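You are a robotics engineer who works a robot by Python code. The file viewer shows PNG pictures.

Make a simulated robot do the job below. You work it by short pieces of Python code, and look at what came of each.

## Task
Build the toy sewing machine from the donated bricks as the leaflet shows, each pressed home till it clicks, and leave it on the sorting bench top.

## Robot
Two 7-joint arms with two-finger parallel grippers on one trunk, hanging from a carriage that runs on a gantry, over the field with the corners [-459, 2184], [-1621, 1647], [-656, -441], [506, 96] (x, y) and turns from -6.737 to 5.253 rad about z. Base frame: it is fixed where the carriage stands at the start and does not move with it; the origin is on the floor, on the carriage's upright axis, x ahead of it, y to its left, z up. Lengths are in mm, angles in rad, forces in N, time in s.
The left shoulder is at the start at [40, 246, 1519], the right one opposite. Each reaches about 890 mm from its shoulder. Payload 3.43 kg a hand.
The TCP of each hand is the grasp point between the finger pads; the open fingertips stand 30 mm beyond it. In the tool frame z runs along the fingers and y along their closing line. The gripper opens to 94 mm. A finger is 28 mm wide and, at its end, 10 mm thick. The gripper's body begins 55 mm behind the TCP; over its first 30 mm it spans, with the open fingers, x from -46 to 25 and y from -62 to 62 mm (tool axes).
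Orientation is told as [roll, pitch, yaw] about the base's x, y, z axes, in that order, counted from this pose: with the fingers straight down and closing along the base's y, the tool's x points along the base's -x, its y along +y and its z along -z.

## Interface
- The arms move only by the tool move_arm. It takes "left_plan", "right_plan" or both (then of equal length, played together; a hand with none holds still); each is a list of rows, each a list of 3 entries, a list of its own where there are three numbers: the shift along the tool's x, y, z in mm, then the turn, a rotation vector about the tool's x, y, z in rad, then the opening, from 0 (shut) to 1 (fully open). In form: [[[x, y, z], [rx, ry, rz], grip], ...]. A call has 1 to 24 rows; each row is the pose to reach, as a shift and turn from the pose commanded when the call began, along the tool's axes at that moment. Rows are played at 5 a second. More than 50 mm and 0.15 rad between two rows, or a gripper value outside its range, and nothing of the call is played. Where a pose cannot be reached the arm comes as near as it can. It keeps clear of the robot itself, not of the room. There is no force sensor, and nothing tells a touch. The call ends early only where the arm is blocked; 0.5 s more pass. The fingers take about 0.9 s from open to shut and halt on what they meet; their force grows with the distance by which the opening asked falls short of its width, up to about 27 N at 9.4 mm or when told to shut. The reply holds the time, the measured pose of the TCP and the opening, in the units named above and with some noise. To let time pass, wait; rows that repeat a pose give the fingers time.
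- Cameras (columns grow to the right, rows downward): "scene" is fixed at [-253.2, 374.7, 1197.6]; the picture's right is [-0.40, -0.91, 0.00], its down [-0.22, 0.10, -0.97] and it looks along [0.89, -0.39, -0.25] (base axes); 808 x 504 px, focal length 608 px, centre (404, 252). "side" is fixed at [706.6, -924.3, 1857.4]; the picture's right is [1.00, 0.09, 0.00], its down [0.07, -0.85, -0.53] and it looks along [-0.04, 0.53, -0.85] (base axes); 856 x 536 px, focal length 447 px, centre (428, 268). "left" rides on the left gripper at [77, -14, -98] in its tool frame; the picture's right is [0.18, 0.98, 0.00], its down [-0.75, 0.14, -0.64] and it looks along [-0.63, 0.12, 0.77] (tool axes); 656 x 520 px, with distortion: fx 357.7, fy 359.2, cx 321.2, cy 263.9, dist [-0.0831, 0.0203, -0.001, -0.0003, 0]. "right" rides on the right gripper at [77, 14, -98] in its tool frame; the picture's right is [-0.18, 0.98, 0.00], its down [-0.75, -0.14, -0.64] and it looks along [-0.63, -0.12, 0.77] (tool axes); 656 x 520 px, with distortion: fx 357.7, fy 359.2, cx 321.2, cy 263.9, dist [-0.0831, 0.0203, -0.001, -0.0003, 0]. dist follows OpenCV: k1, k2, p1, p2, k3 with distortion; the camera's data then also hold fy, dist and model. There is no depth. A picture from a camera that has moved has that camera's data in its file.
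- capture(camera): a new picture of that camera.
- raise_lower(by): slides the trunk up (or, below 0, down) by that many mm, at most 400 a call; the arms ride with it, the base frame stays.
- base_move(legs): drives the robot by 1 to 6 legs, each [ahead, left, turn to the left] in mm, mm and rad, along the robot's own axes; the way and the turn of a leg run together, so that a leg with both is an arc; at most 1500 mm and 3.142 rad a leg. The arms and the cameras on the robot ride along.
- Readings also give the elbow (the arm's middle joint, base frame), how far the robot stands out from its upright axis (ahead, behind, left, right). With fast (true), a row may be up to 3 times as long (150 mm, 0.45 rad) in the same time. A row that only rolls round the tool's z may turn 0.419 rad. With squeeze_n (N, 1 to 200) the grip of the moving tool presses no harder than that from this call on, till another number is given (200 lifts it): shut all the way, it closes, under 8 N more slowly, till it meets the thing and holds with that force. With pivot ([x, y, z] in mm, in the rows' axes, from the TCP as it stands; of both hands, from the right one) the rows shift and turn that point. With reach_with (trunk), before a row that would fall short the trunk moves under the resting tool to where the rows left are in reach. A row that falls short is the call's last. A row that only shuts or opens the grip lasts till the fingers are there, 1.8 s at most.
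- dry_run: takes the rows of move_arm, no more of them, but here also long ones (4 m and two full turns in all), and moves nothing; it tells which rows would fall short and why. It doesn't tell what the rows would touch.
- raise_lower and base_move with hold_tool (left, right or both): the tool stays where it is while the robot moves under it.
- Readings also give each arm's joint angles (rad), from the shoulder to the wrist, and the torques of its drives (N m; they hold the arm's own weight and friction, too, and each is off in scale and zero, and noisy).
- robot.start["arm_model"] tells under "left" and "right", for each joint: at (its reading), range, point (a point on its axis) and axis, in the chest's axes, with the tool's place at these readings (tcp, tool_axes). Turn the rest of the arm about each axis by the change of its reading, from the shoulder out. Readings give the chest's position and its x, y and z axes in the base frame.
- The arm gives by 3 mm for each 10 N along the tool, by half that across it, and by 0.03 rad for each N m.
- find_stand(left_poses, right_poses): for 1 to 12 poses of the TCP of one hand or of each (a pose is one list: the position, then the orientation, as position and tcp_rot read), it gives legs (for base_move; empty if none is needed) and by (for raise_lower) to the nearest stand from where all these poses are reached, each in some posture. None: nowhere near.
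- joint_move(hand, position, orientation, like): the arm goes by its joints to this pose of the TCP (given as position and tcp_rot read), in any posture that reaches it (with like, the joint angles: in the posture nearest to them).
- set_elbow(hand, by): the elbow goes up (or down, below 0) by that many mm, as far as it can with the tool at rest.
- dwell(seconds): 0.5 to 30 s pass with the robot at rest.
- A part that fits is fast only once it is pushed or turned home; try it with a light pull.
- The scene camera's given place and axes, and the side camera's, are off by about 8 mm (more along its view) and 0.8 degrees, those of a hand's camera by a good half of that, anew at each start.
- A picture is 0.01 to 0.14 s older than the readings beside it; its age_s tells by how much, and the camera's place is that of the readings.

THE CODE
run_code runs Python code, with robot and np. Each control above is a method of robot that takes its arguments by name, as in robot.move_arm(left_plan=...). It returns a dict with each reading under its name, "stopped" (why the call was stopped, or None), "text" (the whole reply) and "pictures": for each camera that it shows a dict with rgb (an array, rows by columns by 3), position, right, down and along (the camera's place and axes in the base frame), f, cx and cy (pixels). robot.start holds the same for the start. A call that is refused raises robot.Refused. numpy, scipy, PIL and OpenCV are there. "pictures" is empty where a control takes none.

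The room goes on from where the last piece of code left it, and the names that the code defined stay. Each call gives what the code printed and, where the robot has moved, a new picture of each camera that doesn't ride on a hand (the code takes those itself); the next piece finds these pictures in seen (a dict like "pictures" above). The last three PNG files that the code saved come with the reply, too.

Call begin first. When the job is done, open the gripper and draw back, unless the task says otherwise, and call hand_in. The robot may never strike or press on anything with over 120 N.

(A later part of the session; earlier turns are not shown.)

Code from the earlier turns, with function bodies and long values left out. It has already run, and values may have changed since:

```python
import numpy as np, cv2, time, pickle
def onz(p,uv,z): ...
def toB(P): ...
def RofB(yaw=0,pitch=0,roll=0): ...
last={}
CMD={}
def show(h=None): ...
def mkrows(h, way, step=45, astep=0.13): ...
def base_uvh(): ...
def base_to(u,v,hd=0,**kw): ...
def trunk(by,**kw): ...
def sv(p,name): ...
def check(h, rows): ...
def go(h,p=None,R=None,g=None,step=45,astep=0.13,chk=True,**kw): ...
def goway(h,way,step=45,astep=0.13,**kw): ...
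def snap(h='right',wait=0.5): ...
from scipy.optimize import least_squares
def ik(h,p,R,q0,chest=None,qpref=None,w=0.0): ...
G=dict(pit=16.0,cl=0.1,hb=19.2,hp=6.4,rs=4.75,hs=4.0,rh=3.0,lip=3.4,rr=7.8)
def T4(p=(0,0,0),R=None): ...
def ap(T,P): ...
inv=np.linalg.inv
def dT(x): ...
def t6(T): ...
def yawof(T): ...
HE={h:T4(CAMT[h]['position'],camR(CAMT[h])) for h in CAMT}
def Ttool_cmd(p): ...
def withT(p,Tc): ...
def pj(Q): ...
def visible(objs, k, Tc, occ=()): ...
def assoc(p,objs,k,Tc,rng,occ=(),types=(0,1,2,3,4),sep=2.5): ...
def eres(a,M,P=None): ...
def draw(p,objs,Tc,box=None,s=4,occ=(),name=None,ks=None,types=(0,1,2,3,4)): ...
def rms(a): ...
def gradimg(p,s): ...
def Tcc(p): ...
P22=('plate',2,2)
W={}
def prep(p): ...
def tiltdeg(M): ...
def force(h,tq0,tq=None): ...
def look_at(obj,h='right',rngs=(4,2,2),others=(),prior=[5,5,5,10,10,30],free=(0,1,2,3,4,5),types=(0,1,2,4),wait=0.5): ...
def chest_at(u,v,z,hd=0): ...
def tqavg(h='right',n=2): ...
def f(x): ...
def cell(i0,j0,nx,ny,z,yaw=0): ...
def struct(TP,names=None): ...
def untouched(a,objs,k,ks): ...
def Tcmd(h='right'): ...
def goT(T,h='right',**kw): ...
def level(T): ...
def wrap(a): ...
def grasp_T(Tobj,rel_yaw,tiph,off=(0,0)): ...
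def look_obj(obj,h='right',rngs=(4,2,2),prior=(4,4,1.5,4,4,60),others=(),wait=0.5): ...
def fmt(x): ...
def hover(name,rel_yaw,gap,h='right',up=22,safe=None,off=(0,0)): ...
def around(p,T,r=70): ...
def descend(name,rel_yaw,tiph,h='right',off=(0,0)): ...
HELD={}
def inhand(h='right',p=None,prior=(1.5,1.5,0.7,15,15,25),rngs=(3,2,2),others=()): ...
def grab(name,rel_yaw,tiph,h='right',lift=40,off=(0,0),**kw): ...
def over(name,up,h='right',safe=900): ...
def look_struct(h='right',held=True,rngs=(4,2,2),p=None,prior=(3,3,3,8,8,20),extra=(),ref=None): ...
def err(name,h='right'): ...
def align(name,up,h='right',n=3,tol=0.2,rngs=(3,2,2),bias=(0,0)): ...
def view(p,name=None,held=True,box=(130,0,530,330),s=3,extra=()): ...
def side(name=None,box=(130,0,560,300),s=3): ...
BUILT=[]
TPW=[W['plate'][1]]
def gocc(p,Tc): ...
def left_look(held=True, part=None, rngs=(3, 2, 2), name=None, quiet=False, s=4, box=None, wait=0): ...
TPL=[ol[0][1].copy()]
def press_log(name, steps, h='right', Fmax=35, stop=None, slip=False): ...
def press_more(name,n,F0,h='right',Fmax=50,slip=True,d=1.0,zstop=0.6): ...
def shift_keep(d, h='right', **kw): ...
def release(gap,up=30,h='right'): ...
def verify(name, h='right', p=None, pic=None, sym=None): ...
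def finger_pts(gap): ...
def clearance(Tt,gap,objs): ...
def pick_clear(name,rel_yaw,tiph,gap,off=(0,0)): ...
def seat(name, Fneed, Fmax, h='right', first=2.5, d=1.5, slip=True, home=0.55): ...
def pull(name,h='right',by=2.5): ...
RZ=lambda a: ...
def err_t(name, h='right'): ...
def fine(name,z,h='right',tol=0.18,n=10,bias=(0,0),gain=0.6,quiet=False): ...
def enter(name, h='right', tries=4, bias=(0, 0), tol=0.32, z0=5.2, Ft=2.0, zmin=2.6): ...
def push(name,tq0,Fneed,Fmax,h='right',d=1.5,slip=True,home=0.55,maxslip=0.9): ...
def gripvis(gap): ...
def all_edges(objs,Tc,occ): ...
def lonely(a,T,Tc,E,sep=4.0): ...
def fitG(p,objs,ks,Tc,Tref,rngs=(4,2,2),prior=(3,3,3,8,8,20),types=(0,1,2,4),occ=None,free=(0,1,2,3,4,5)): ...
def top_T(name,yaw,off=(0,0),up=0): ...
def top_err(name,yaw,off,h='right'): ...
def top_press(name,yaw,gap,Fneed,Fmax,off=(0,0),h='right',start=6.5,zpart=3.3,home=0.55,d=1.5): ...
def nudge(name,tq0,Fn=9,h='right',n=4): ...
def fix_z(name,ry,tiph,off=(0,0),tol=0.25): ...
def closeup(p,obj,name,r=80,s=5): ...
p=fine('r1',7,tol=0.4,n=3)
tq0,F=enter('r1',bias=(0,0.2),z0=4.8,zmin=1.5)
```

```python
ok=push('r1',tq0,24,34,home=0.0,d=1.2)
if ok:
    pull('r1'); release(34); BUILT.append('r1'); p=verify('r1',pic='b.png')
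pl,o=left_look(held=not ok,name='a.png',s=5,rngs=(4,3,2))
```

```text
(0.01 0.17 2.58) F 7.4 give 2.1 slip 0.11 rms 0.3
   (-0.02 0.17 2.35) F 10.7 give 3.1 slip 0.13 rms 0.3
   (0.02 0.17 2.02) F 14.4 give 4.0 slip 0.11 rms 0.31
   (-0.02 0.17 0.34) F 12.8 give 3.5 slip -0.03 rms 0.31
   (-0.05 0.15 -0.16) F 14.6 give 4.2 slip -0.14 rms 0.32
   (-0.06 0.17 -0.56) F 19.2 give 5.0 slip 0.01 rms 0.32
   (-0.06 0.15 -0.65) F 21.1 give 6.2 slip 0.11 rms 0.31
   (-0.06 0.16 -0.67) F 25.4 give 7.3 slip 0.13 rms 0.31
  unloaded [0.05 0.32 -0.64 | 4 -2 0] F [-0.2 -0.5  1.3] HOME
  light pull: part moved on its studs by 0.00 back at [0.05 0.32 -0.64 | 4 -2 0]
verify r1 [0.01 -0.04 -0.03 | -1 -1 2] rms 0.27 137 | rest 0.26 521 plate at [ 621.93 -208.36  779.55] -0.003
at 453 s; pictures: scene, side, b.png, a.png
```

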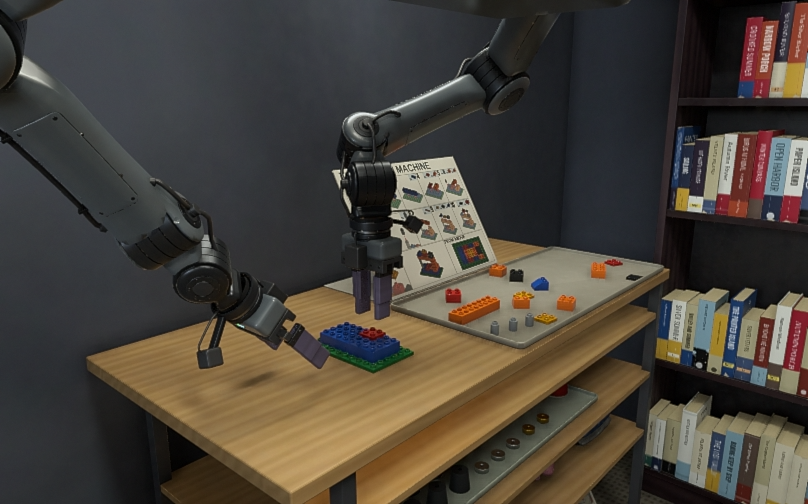

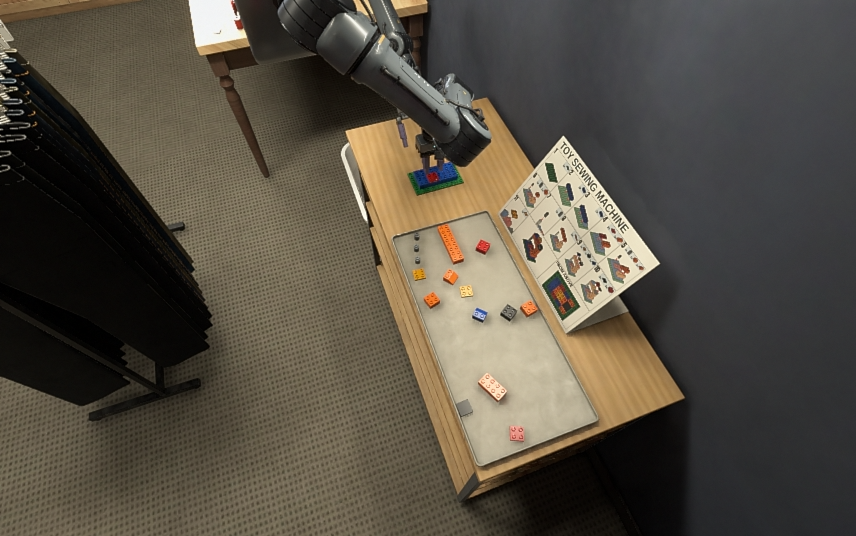

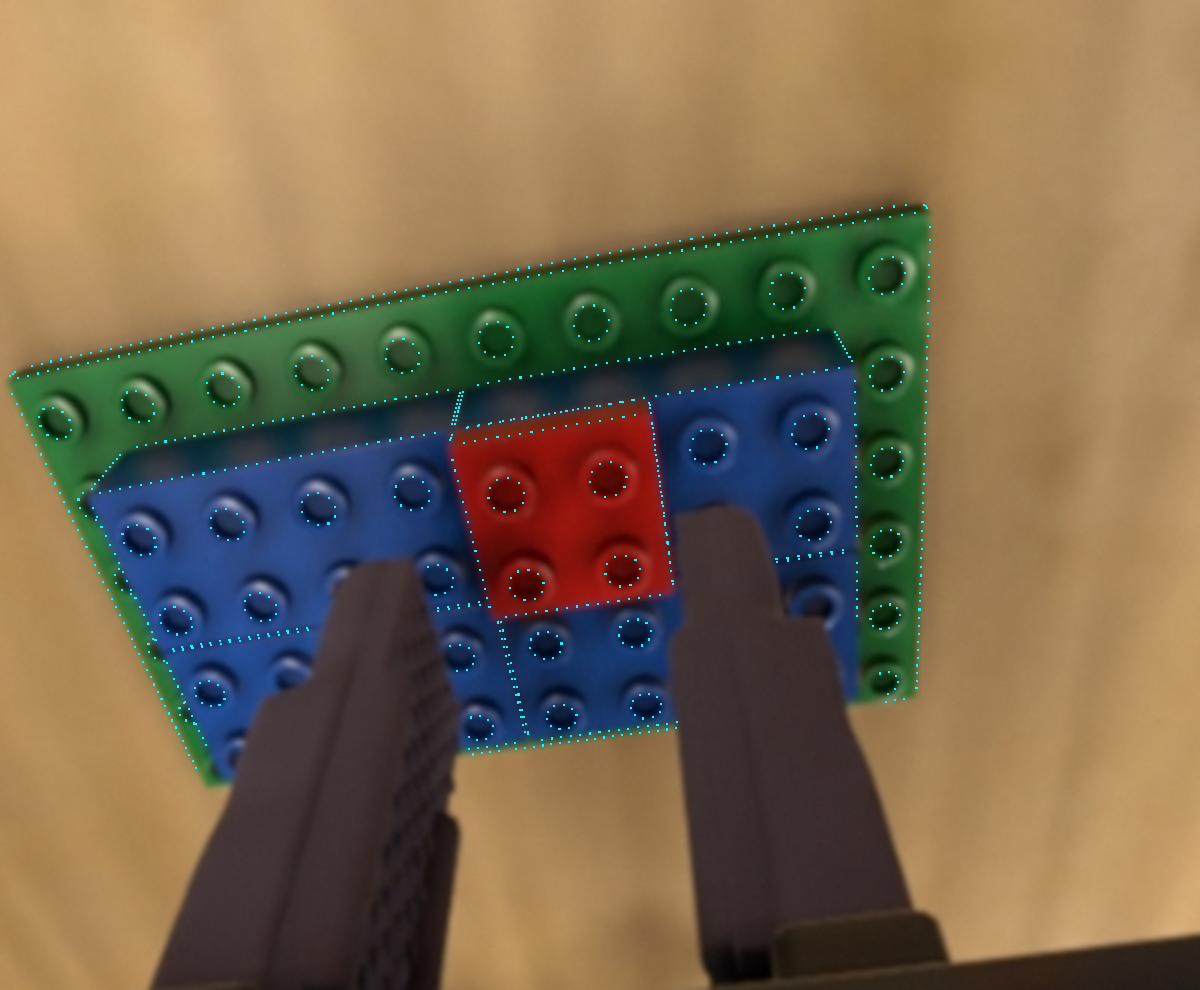

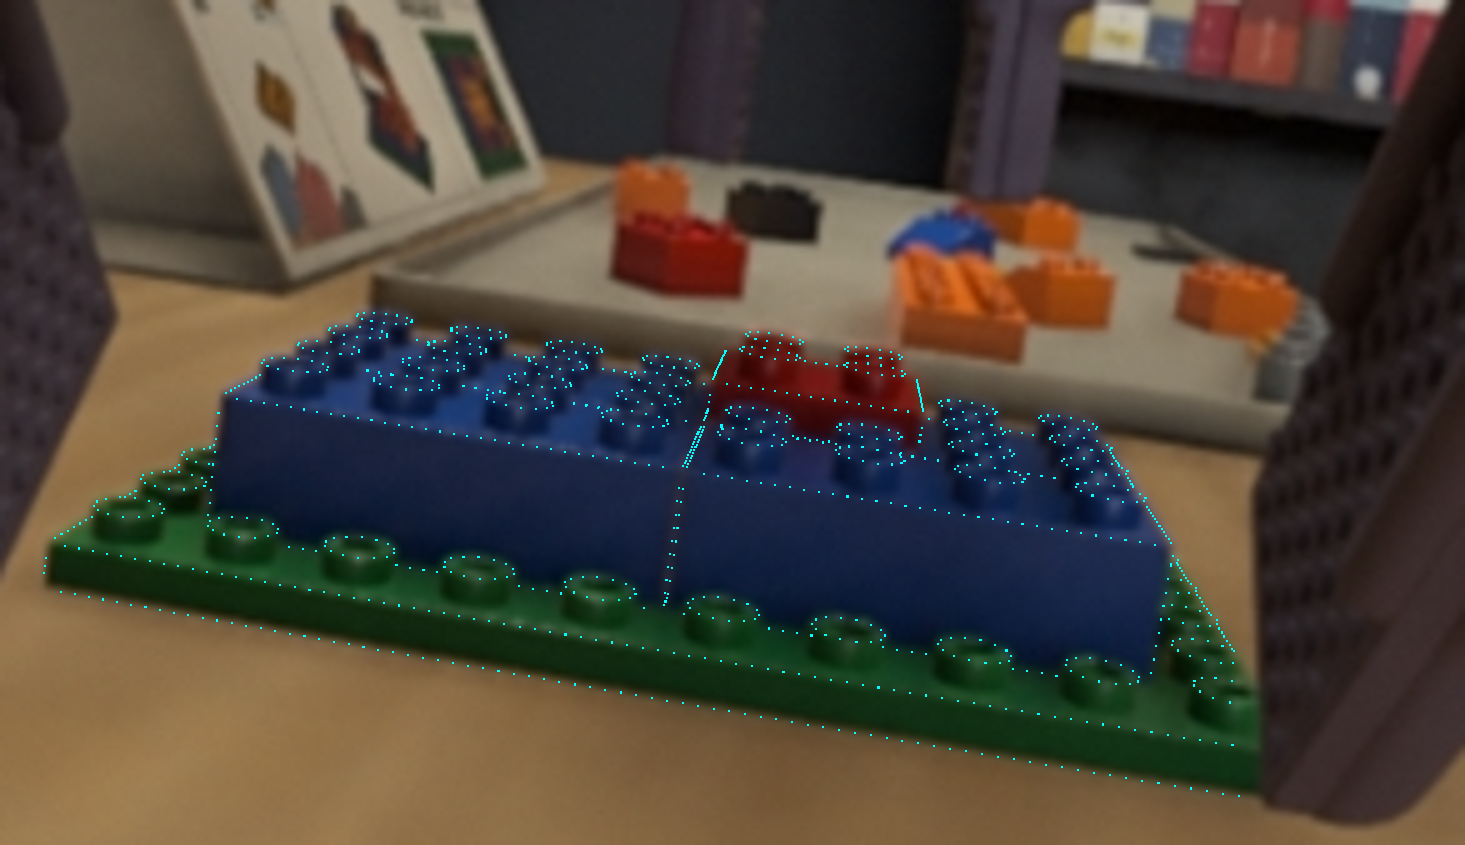

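```python
work9=r'''
def coarseG(p,objs,ks,Tc,occ,span=(4,4,3),st=1.0):
    gx,gy=gradimg(p,1.2); Ci=inv(Tc); Wd=[];Wt=[];Y_=[]
    for k in ks:
        idx,P,Tn,Y=visible(objs,k,Tc,occ); s=Y!=3
        Wd.append(ap(objs[k][1],P[s])); Wt.append(Tn[s]@objs[k][1][:3,:3].T); Y_.append(Y[s])
    Wd,Wt,Y=np.vstack(Wd),np.vstack(Wt),np.concatenate(Y_)
    t=pj(ap(Ci,Wd+.2*Wt))-pj(ap(Ci,Wd)); t/=np.linalg.norm(t,axis=1)[:,None]+1e-9
    D=np.array(np.meshgrid(*[np.arange(-s,s+.01,st) for s in span])).reshape(3,-1).T
    U=pj(ap(Ci,(Wd[None]+D[:,None]).reshape(-1,3))).astype(np.float32).reshape(len(D),-1,2)
    a=cv2.remap(gx,U[...,0],U[...,1],1); b=cv2.remap(gy,U[...,0],U[...,1],1)
    g=np.linalg.norm(-a*t[None,:,1,None]+b*t[None,:,0,None],axis=2); w=np.where(Y<3,1,0.6)
    return D[(np.sqrt(g)*w).sum(1).argmax()]
def refind(h='right',held=True,p=None):
    p=p or snap(h); Tc=Tcc(p); TT=TPW if h=='right' else TPL
    objs=struct(TT[0]); ks=list(range(len(objs))); occ=gocc(p,Tc)
    if held and h=='right': objs.append((HELD['kind'],Ttool_cmd(p)@HELD['M']))
    if h=='left': occ=occ+[(sl,TPL[0]@inv(TPW[0])@Tcmd('right')) for sl in gripvis(last['right_finger_gap'])]
    d=coarseG(p,objs,ks,Tc,occ); TT[0]=T4(d)@TT[0]
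    if h=='right':
        p,a=look_struct(h,held=held,p=p,rngs=(3,2,2)); print(' refind',d,'rms',rms(a),len(a['w']),TT[0][:3,3],round(yawof(TT[0]),3))
    return p
RSIDE=RofB(-1.571,-0.75)
def left_park():
    goway('left',[(CMD['left'][0]+[0,40,60],None,None),([600,200,1080],RSIDE,None)])
def left_side(z=842,v=-65,u=622):
    goway('left',[([u,v+40,max(z+60,CMD['left'][0][2]-120)],RSIDE,None),([u,v,z],RSIDE,None)]); refind('left')
'''
open('work9.py','w').write(work9); exec(work9)
pickle.dump((HE,G,W,TPW,TPL,BUILT),open('state.pkl','wb'))
left_park()
goway('right',[([CMD['right'][0][0],CMD['right'][0][1],900],None,None),([540,-500,900],RofB(1.15),None),([520,-740,900],RofB(1.15),None)])
base_to(400,-122,0,hold_tool='right'); trunk(-215,hold_tool='right'); show(); print(base_uvh(),last['chest position'],toB(last['left_elbow']))
for ry in (0,np.pi/2):
    tg=grasp_T(level(W['redC'][1]),ry,7)
    print(ry,check('right',mkrows('right',[(tg[:3,3]+[0,0,60],tg[:3,:3],None),(tg[:3,3],None,None)])),ik('right',tg[:3,3],tg[:3,:3],last['right_joint angles']))
```

```text
left pos [700.64 199.2  864.3 ] rpy [-0.002, -0.752, -1.57] gap 94.1 cmd-meas [0. 0. 0.] q [1.4, 1.585, -1.951, 2.082, -0.759, 0.428, 0.459]
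right pos [ 518.86 -742.43  900.6 ] rpy [-0.002, 0.004, 1.149] gap 33.5 cmd-meas [0. 0. 0.] q [0.454, 2.225, -1.424, 2.068, -0.578, 0.173, 0.415]
(np.float64(399.04398661790424), np.float64(-125.0807608870758), -0.0020000000000000018) [413.2, 57.2, 1229.2] [ 459.21  465.04 1211.5 ]
0 every row is in reach (array([ 0.81,  1.39, -2.03,  0.38, -0.65,  0.96,  1.52]), np.float64(0.002738043743834403), np.float64(0.3424990327325887))
1.5707963267948966 every row is in reach (array([-1.15,  1.69, -0.33,  0.72, -0.13,  0.88,  0.43]), np.float64(7.750596714621966), np.float64(1.1972898228407303e-09))
at 465 s; pictures: scene, side
```

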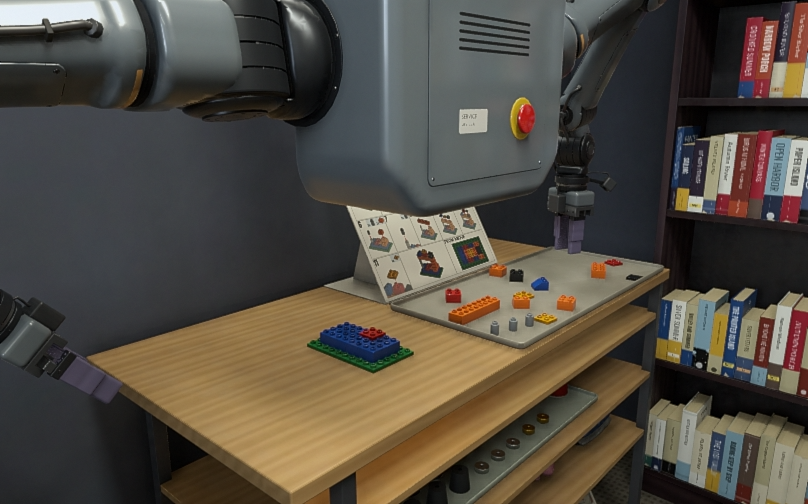

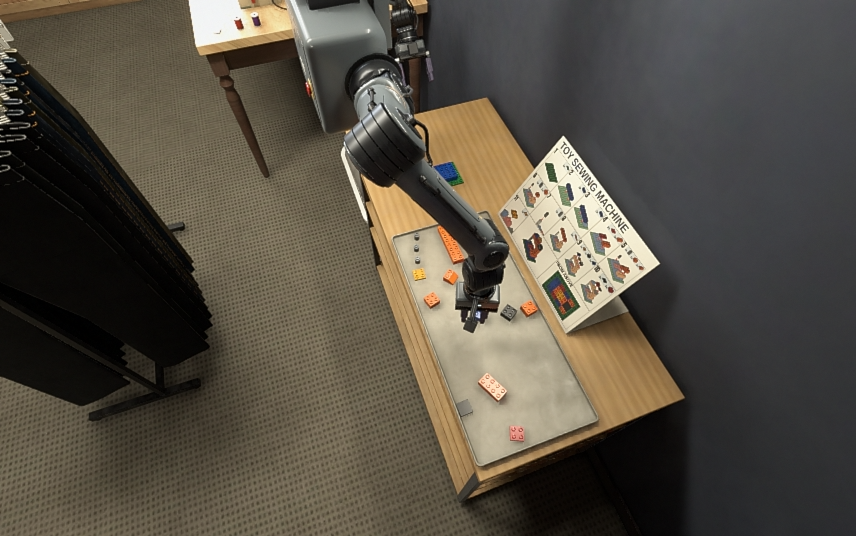

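```python
p=hover('redC',0,38,safe=880); show('right')
p=descend('redC',0,7.0); fix_z('redC',0,7.0,tol=0.5); p=snap(); closeup(p,W['redC'],'a.png'); show('right')
p=grab('redC',0,7.0,lift=40); closeup(p,(P22,Tcmd()@HELD['M']),'b.png')
```

```text
hover redC [  523.53 -1011.28   784.54] -0.423 moved [0.10 0.72 1.24 | -1 -30 -3] rms 0.29 113
right pos [  521.71 -1012.01   844.8 ] rpy [0.0, -0.002, -0.422] gap 37.6 cmd-meas [1.43 0.11 2.  ] q [-1.038, 1.691, -0.377, 0.682, -0.255, 0.932, 1.897]
Traceback (most recent call last):
  File "code66", line 3, in <module>
    p=descend('redC',0,7.0); fix_z('redC',0,7.0,tol=0.5); p=snap(); closeup(p,W['redC'],'a.png'); show('right')
RuntimeError: dry: right hand would fall short: row 2 (row 2: joint 1 at its end (1 is at the shoulder); short by 10.0 mm and 0.0 rad; another posture of the arm reaches the last pose; with reach_with the robot looks for a place from which the rows are in reach)
at 470 s; pictures: scene, side
```

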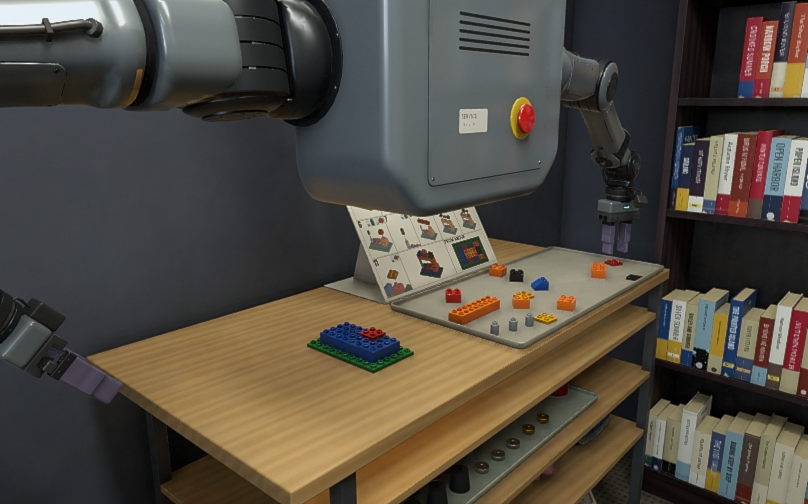

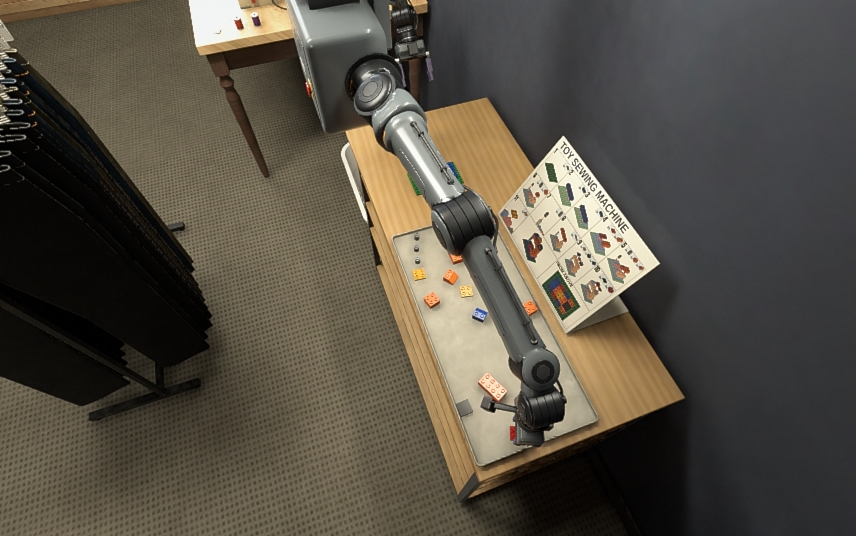

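```python
trunk(-45,hold_tool='right'); show()
p,T,a=look_obj((P22,level(W['redC'][1])),rngs=(6,3,2,2),prior=(4,4,1.5,4,4,60)); print(T[:3,3],T[:3,2]*1000,rms(a)); W['redC']=(P22,T)
closeup(p,W['redC'],'a.png',r=60,s=7); sv(p,'b.png')
tg=grasp_T(level(W['redC'][1]),0,7); print(check('right',mkrows('right',[(tg[:3,3],tg[:3,:3],None)],step=8)))
```

```text
left pos [698.56 200.16 820.6 ] rpy [0.0, -0.751, -1.569] gap 94.1 cmd-meas [0. 0. 0.] q [1.539, 1.585, -2.093, 2.08, -0.759, 0.426, 0.457]
right pos [  523.44 -1011.37   845.8 ] rpy [-0.002, -0.002, -0.422] gap 37.6 cmd-meas [0. 0. 0.] q [-0.445, 1.735, -0.813, 0.735, -0.517, 0.923, 1.682]
[  523.79 -1010.68   783.14] [-27.64  13.59 999.53] 0.28
every row is in reach
at 473 s; pictures: scene, side, a.png, b.png
```

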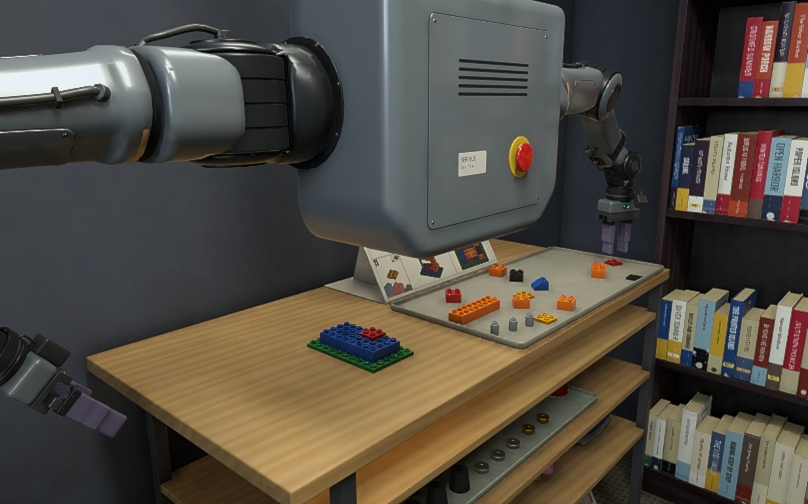

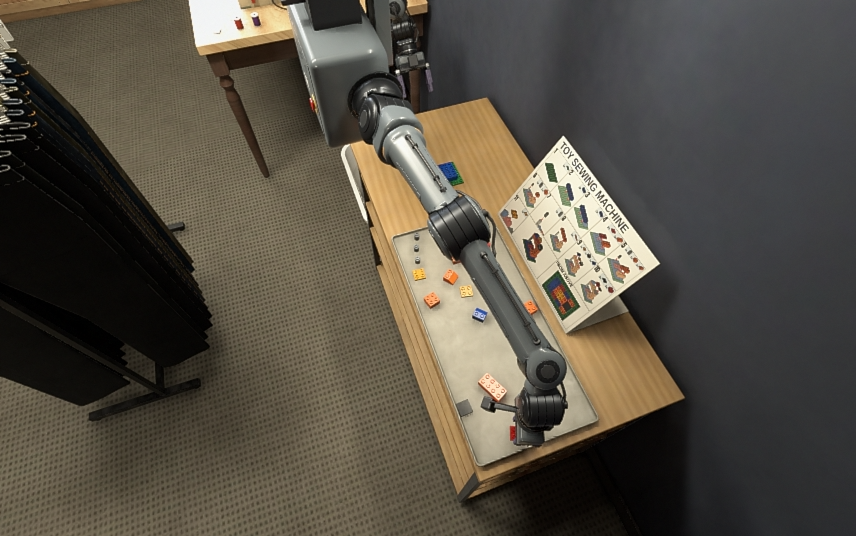

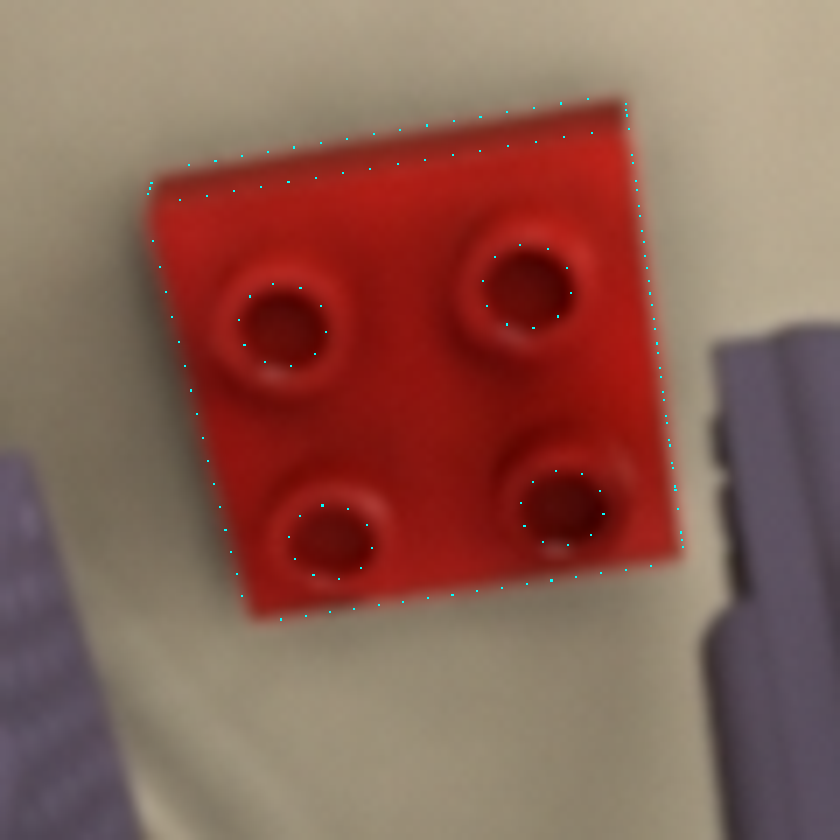

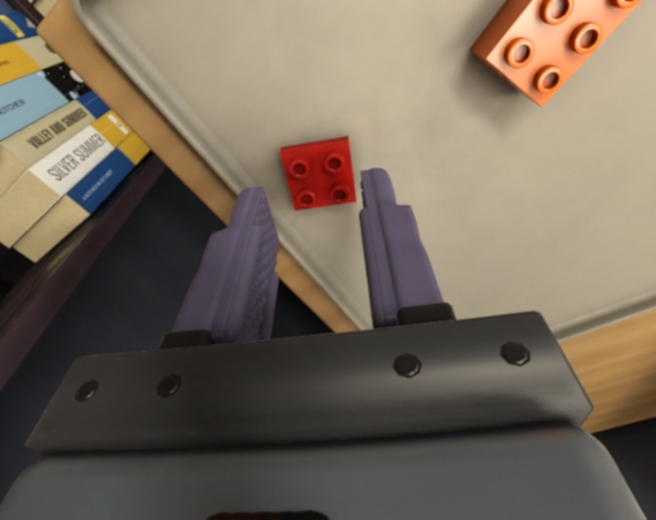

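```python
work10=r'''
def rob(e,rng):
    return np.sign(e)*(np.sqrt(2*(np.sqrt(1+e*e)-1)) if rng>3 else np.sqrt(np.log1p(e*e)))
def fitG(p,objs,ks,Tc,Tref,rngs=(4,2,2),prior=(3,3,3,8,8,20),types=(0,1,2,4),occ=None,free=(0,1,2,3,4,5)):
    occ=gocc(p,Tc) if occ is None else occ; Ci=inv(Tc); x=np.zeros(6); prior=np.array(prior,float); Ri=inv(Tref); free=list(free)
    for rng in rngs:
        Dm=Tref@dT(x)@Ri; oo=[(k,Dm@T) if i in ks else (k,T) for i,(k,T) in enumerate(objs)]
        A=[]; E=all_edges(oo,Tc,occ)
        for k in ks:
            a=assoc(p,oo,k,Tc,rng,occ,types)
            if a is None or not len(a['w']): continue
            a=lonely(a,oo[k][1],Tc,E,max(3.5,rng+0.5)); a=untouched(a,oo,k,range(len(oo))); a['P']=ap(Ri@objs[k][1],a['P']); A.append(a)
        if not A: return None,None
        a={kk:np.concatenate([b[kk] for b in A]) for kk in A[0]}
        if len(a['w'])<3: return None,None
        def f(y):
            xx=x.copy(); xx[free]=y
            return np.r_[rob(eres(a,Ci@Tref@dT(xx))*a['w']/max(0.3,rng/6),rng),y/prior[free]]
        s=least_squares(f,x[free],x_scale=np.array([1,1,1,20,20,20.])[free]); x[free]=s.x
    a['e']=eres(a,Ci@Tref@dT(x))
    return Tref@dT(x),a
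def fit1(p,objs,k,Tc,rngs=(10,6,3,2),free=(0,1,2,3,4,5),prior=None,types=(0,1,2,3,4),occ=None):
    objs=list(objs); kind,T0=objs[k]; free=list(free); x=np.zeros(6); occ=gocc(p,Tc) if occ is None else occ
    prior=np.array([20,20,20,200,200,300.] if prior is None else prior,float); Ci=inv(Tc)
    for rng in rngs:
        objs[k]=(kind,T0@dT(x)); a=assoc(p,objs,k,Tc,rng,occ,types if rng<=3 else [t for t in types if t<3])
        if a is None: return None,None
        def f(y):
            xx=x.copy(); xx[free]=y
            return np.r_[rob(eres(a,Ci@T0@dT(xx))*a['w']/max(0.3,rng/6),rng),y/prior[free]]
        s=least_squares(f,x[free],x_scale=np.array([1,1,1,20,20,20.])[free]); x[free]=s.x
    a['e']=eres(a,Ci@T0@dT(x))
    return T0@dT(x),a
def look_obj(obj,h='right',rngs=(4,2,2),prior=(4,4,1.5,4,4,60),others=(),wait=0.5):
    p=snap(h,wait); Tc=Tcc(p); free=(0,1,2,3,4,5) if obj[0][0]!='round' else (0,1,2,3,4); prior=list(prior); prior[3]=prior[4]=1.5
    T,a=fit1(p,[(obj[0],level(obj[1]))]+list(others),0,Tc,rngs=rngs,prior=prior,types=(0,1,2,4) if obj[0][0]!='round' else (0,1,2,3,4),free=free)
    return p,T,a
def inhand(h='right',p=None,prior=(1.0,1.0,0.4,3,3,4),rngs=(3,2,2),others=()):
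    p=p or snap(h); kind=HELD['kind']
    T,a=fit1(p,[(kind,Ttool_cmd(p)@HELD['M0'])]+list(others),0,Tcc(p),rngs=rngs,prior=prior,types=(0,1,2,4) if kind[0]!='round' else (0,1,2,3,4),free=(0,1,2,3,4,5) if kind[0]!='round' else (0,1,2,3,4))
    M=inv(Ttool_cmd(p))@T
    print('in hand vs ideal',fmt(t6(inv(HELD['ideal'])@M)),'rms',rms(a),len(a['w']),'gap',p['gap'])
    return p,M
'''
open('work10.py','w').write(work10); exec(work10)
print('rim',onz(withT(p,Tcc(p)),[(150,110),(200,150),(310,270),(340,305)],788), 'floor edge',onz(withT(p,Tcc(p)),[(165,105),(215,148)],784))
p,T,a=look_obj(W['redC']); W['redC']=(P22,T); print(T[:3,3],T[:3,2]*1000,rms(a))
print(ap(grasp_T(level(T),0,7),finger_pts(38))[:,1].min())
```

```text
rim [[  456.45 -1053.28   788.  ]
 [  481.92 -1048.51   788.  ]
 [  569.75 -1048.84   788.  ]
 [  604.66 -1050.14   788.  ]] floor edge [[  458.88 -1048.35   784.  ]
 [  485.88 -1044.1    784.  ]]
[  523.55 -1010.42   783.85] [  -0.7     0.56 1000.  ] 0.4
-1048.9928493173622
at 473 s; pictures: scene, side
```

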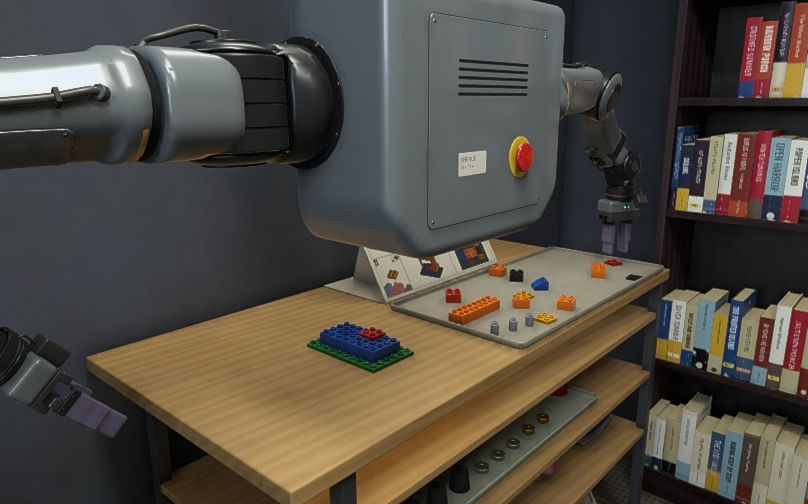

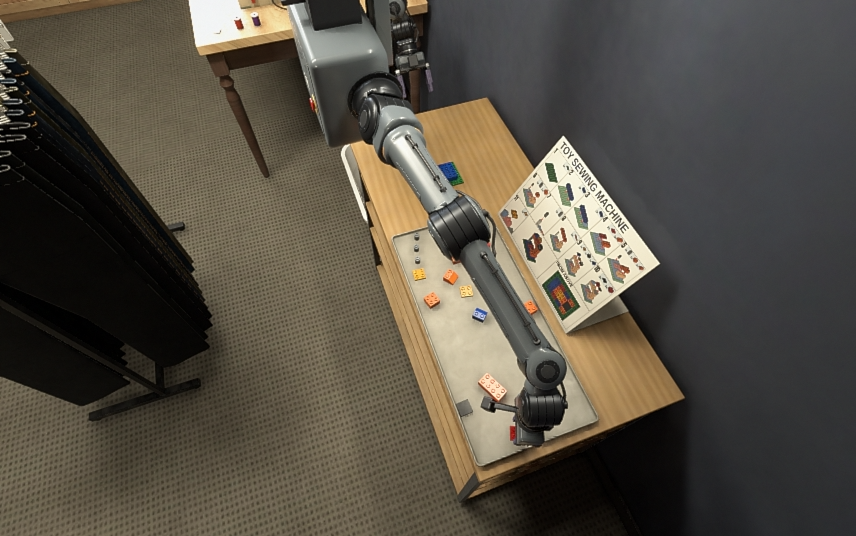

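```python
go('right',g=33/94); robot.dwell(seconds=0.6)
p=descend('redC',0,7.2); fix_z('redC',0,7.2,tol=0.55); p=snap(); closeup(p,W['redC'],'a.png'); show('right')
p=grab('redC',0,7.2,lift=40); closeup(p,(P22,Tcmd()@HELD['M']),'b.png')
```

```text
at grasp: tool off by [0.26 -0.34 -0.11 | -0 -0 -1] rms 0.44 110
right pos [  522.41 -1011.45   820.8 ] rpy [0.0, -0.002, -0.422] gap 32.9 cmd-meas [1.59 1.1  0.98] q [-0.674, 1.705, -0.648, 0.716, -0.41, 0.92, 1.77]
in hand vs ideal [0.28 -0.03 -0.22 | -1 2 1] rms 0.31 76 gap 24.7
at 481 s; pictures: scene, side, a.png, b.png
```

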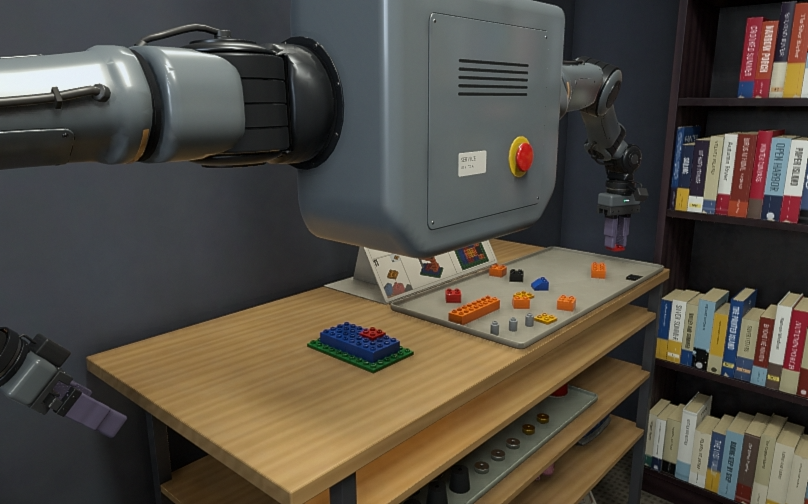

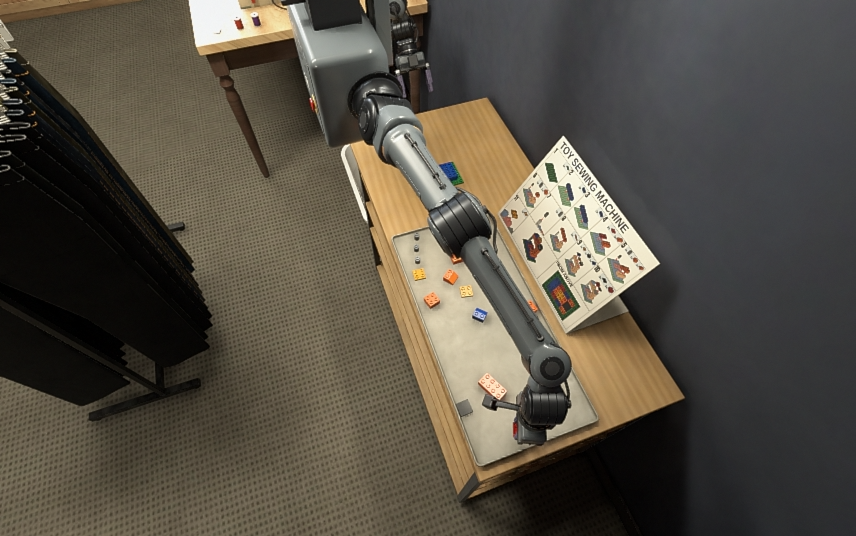

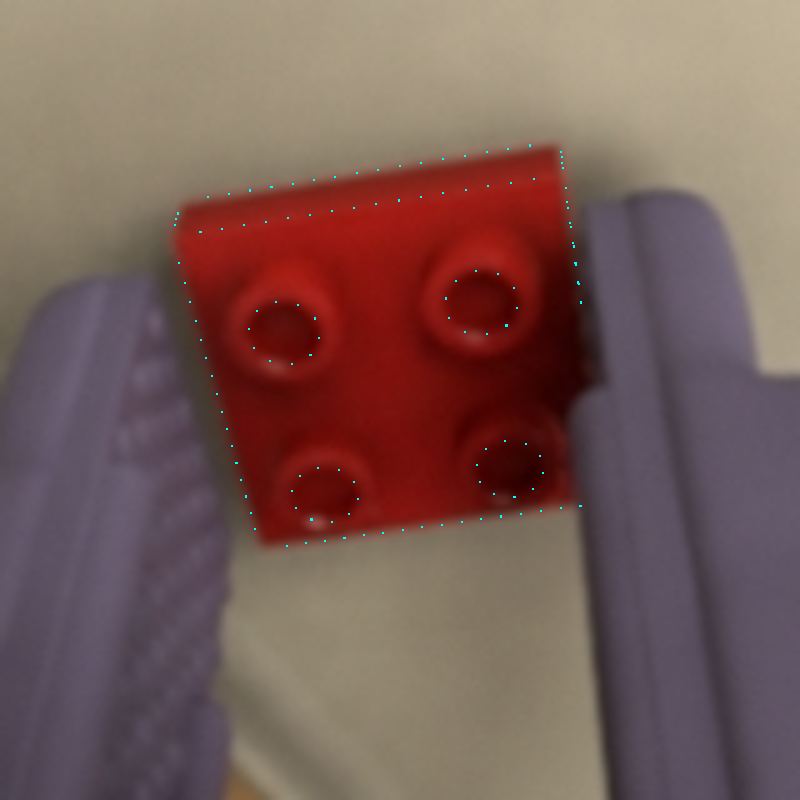

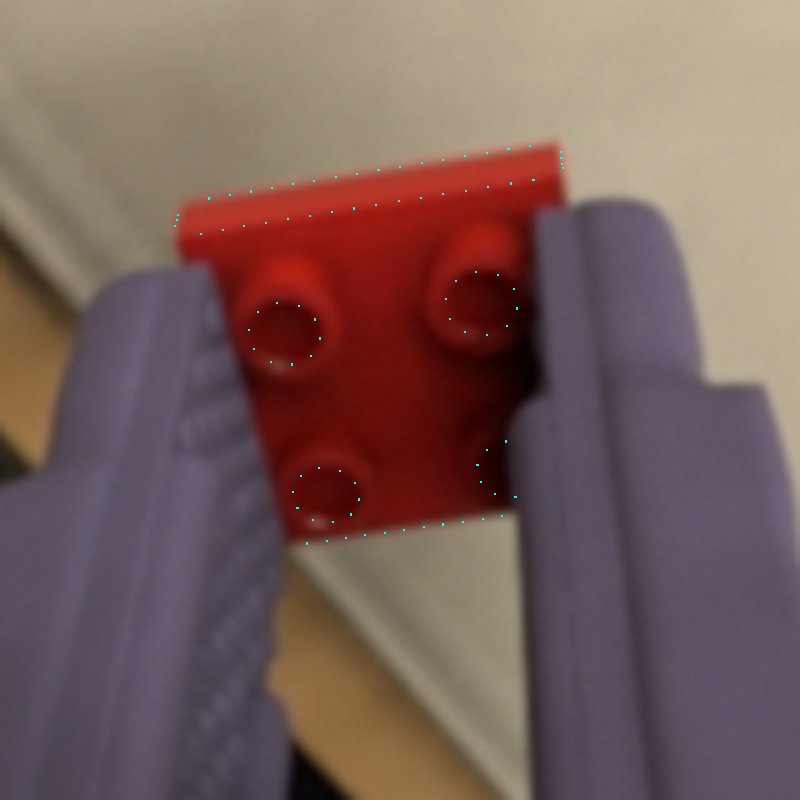

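```python
W.pop('redC')
go('right',[520,-800,880],RofB(0.3),step=30)
trunk(260,hold_tool='right'); go('right',[540,-600,890],RofB(0.9),step=35)
base_to(300,-120,0,hold_tool='right'); show(); print(last['chest position'])
left_side()
HELD['sym']=RZ(np.pi/2)
over('r2',24); p=refind()
p=align('r2',13,bias=(0,0.9),n=1)
p=fine('r2',8,tol=0.45,n=2,bias=(0,0.8))
view(p,'b.png'); pl,o=left_look(name='a.png',s=5,rngs=(4,3,2))
```

```text
left pos [ 600.38  203.46 1079.7 ] rpy [0.0, -0.751, -1.569] gap 94.1 cmd-meas [0. 0. 0.] q [1.562, 1.587, -2.115, 2.082, -0.763, 0.426, 0.457]
right pos [ 538.33 -599.51  889.8 ] rpy [-0.002, -0.002, 0.897] gap 24.7 cmd-meas [0. 0. 0.] q [0.279, 1.424, -1.199, 1.791, -0.684, -0.316, 0.855]
[320.6, 19.2, 1444.1]
 refind [ 0. -1.  0.] rms 0.35 756 [ 622.03 -209.47  779.08] -0.005
 align [1.10 0.11 24.40 | 3 3 2] rms 0.35 761
 align [1.42 0.23 12.79 | -3 -3 2] rms 0.37 722
 fine (-0.42 0.51 4.80) (-0.08 0.56 0.54) (0.03 0.29 -0.58) | [1.26 -0.18 7.42 | -3 -3 2] rms 0.39
 side view: part differs by [0.07 0.00 0.41 | 2 -1 -0] rms 0.66 104 | struct rms 0.54 958
at 503 s; pictures: scene, side, b.png, a.png
```

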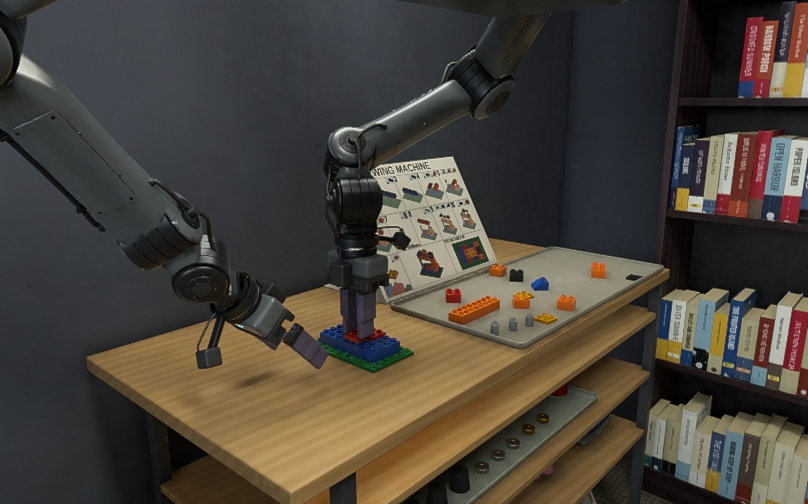

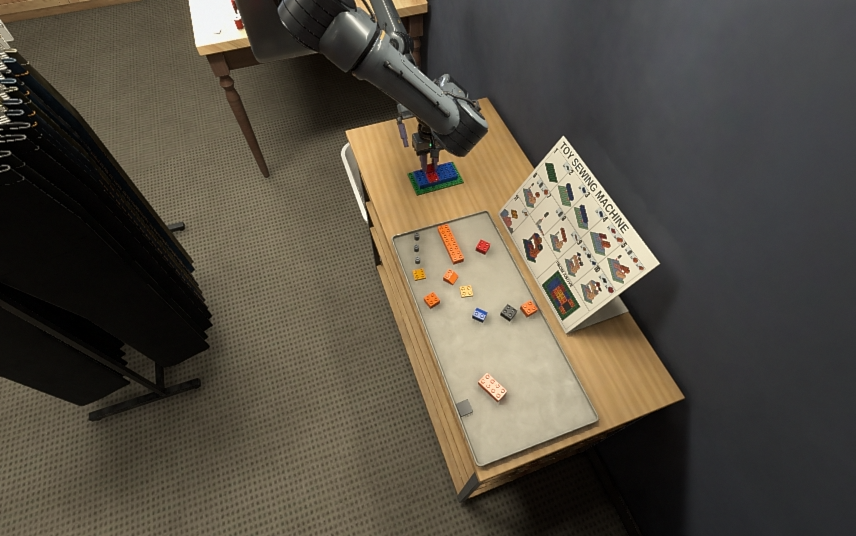

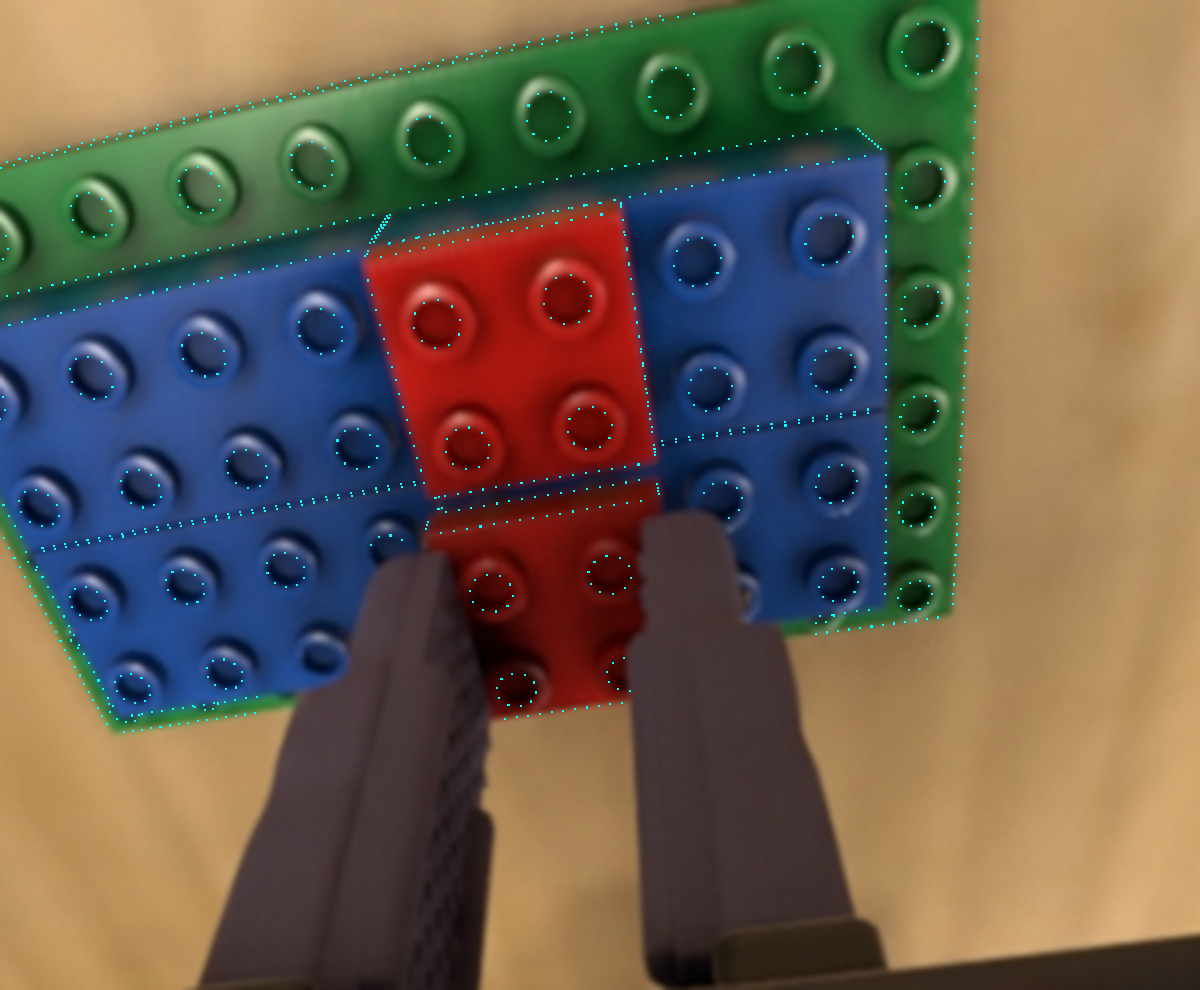

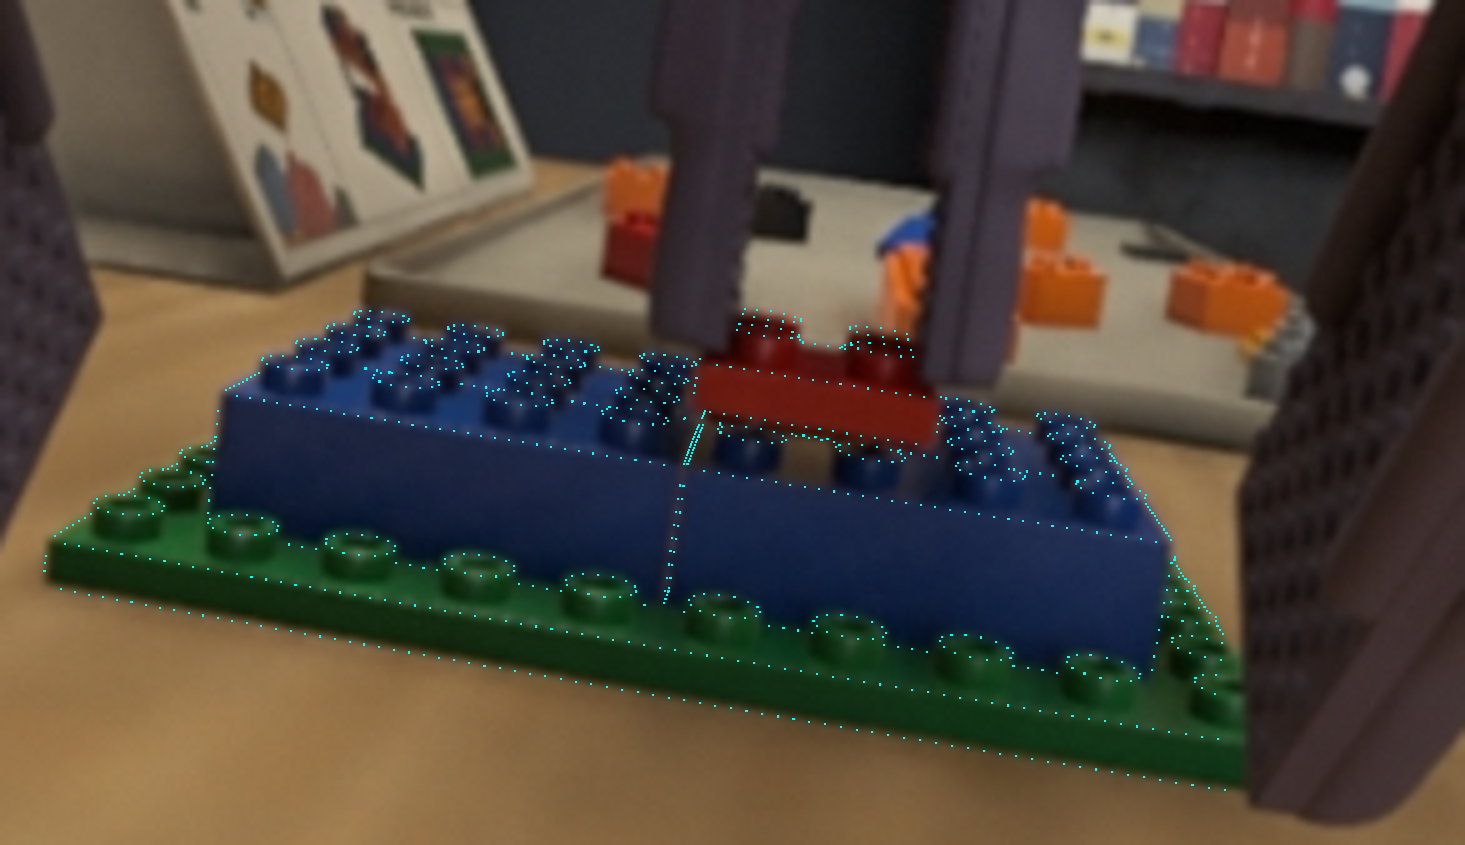

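```python
def finish(name,Fneed,Fmax,gap,bias=(0,0),z0=5.0,zent=3.7,d=1.2,dopull=True,pic=True,up=30):
    tq0,F=enter(name,bias=bias,z0=z0,zmin=1.5)
    if tq0 is None: print('did not enter'); return False
    ze=err_t(name)[2]
    if ze>zent: print('touch is too high',ze); globals()['tq0']=tq0; return False
    ok=push(name,tq0,Fneed,Fmax,home=ze-2.7,d=d)
    if ok:
        if dopull: pull(name)
        release(gap,up=up); BUILT.append(name); p=verify(name,pic='b.png' if pic else None)
    if pic: pl,o=left_look(held=not ok,name='a.png',s=4.5,rngs=(4,3,2))
    return ok
p=fine('r2',5.3,tol=0.6,n=1,bias=(0,0.8))
ok=finish('r2',24,34,34,bias=(0,0.1))
```

```text
fine (0.06 0.24 2.12) (0.03 0.27 0.08) | [1.24 -0.18 5.39 | -3 -3 2] rms 0.4
 fine (0.06 0.92 0.39) (0.08 0.17 0.37) | [0.44 -0.23 5.37 | -3 -3 2] rms 0.41
 down (0.06 0.21 4.34 F0.1) (-0.11 -0.20 3.61 F1.1) (-0.11 -0.20 3.63 F0.6) (-0.10 -0.20 3.40 F3.2)
   (-0.10 -0.11 3.15) F 7.0 give 1.9 slip -0.32 rms 0.41
   (-0.08 -0.10 2.92) F 10.6 give 2.9 slip -0.33 rms 0.41
   (-0.08 -0.10 2.44) F 12.7 give 3.6 slip -0.35 rms 0.41
   (-0.08 -0.09 1.36) F 12.8 give 3.7 slip -0.23 rms 0.4
   (-0.07 -0.08 0.83) F 12.9 give 4.4 slip -0.18 rms 0.41
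   (-0.07 -0.07 0.24) F 15.7 give 5.0 slip -0.19 rms 0.39
   (-0.05 -0.06 0.19) F 18.0 give 6.1 slip -0.17 rms 0.4
   (0.00 0.04 -0.16) F 23.7 give 6.9 slip -0.25 rms 0.41
   (0.01 0.10 -0.55) F 27.5 give 7.7 slip 0.01 rms 0.41
  unloaded [0.25 -0.12 -0.51 | -1 -3 4] F [-0.7 -0.1  0.5] HOME
  light pull: part moved on its studs by 0.01 back at [0.25 -0.12 -0.50 | -3 -3 4]
verify r2 [0.01 -0.00 0.19 | 3 0 0] rms 0.21 101 | rest 0.34 722 plate at [ 621.92 -210.28  779.16] -0.011
at 526 s; pictures: scene, side, b.png, a.png
```

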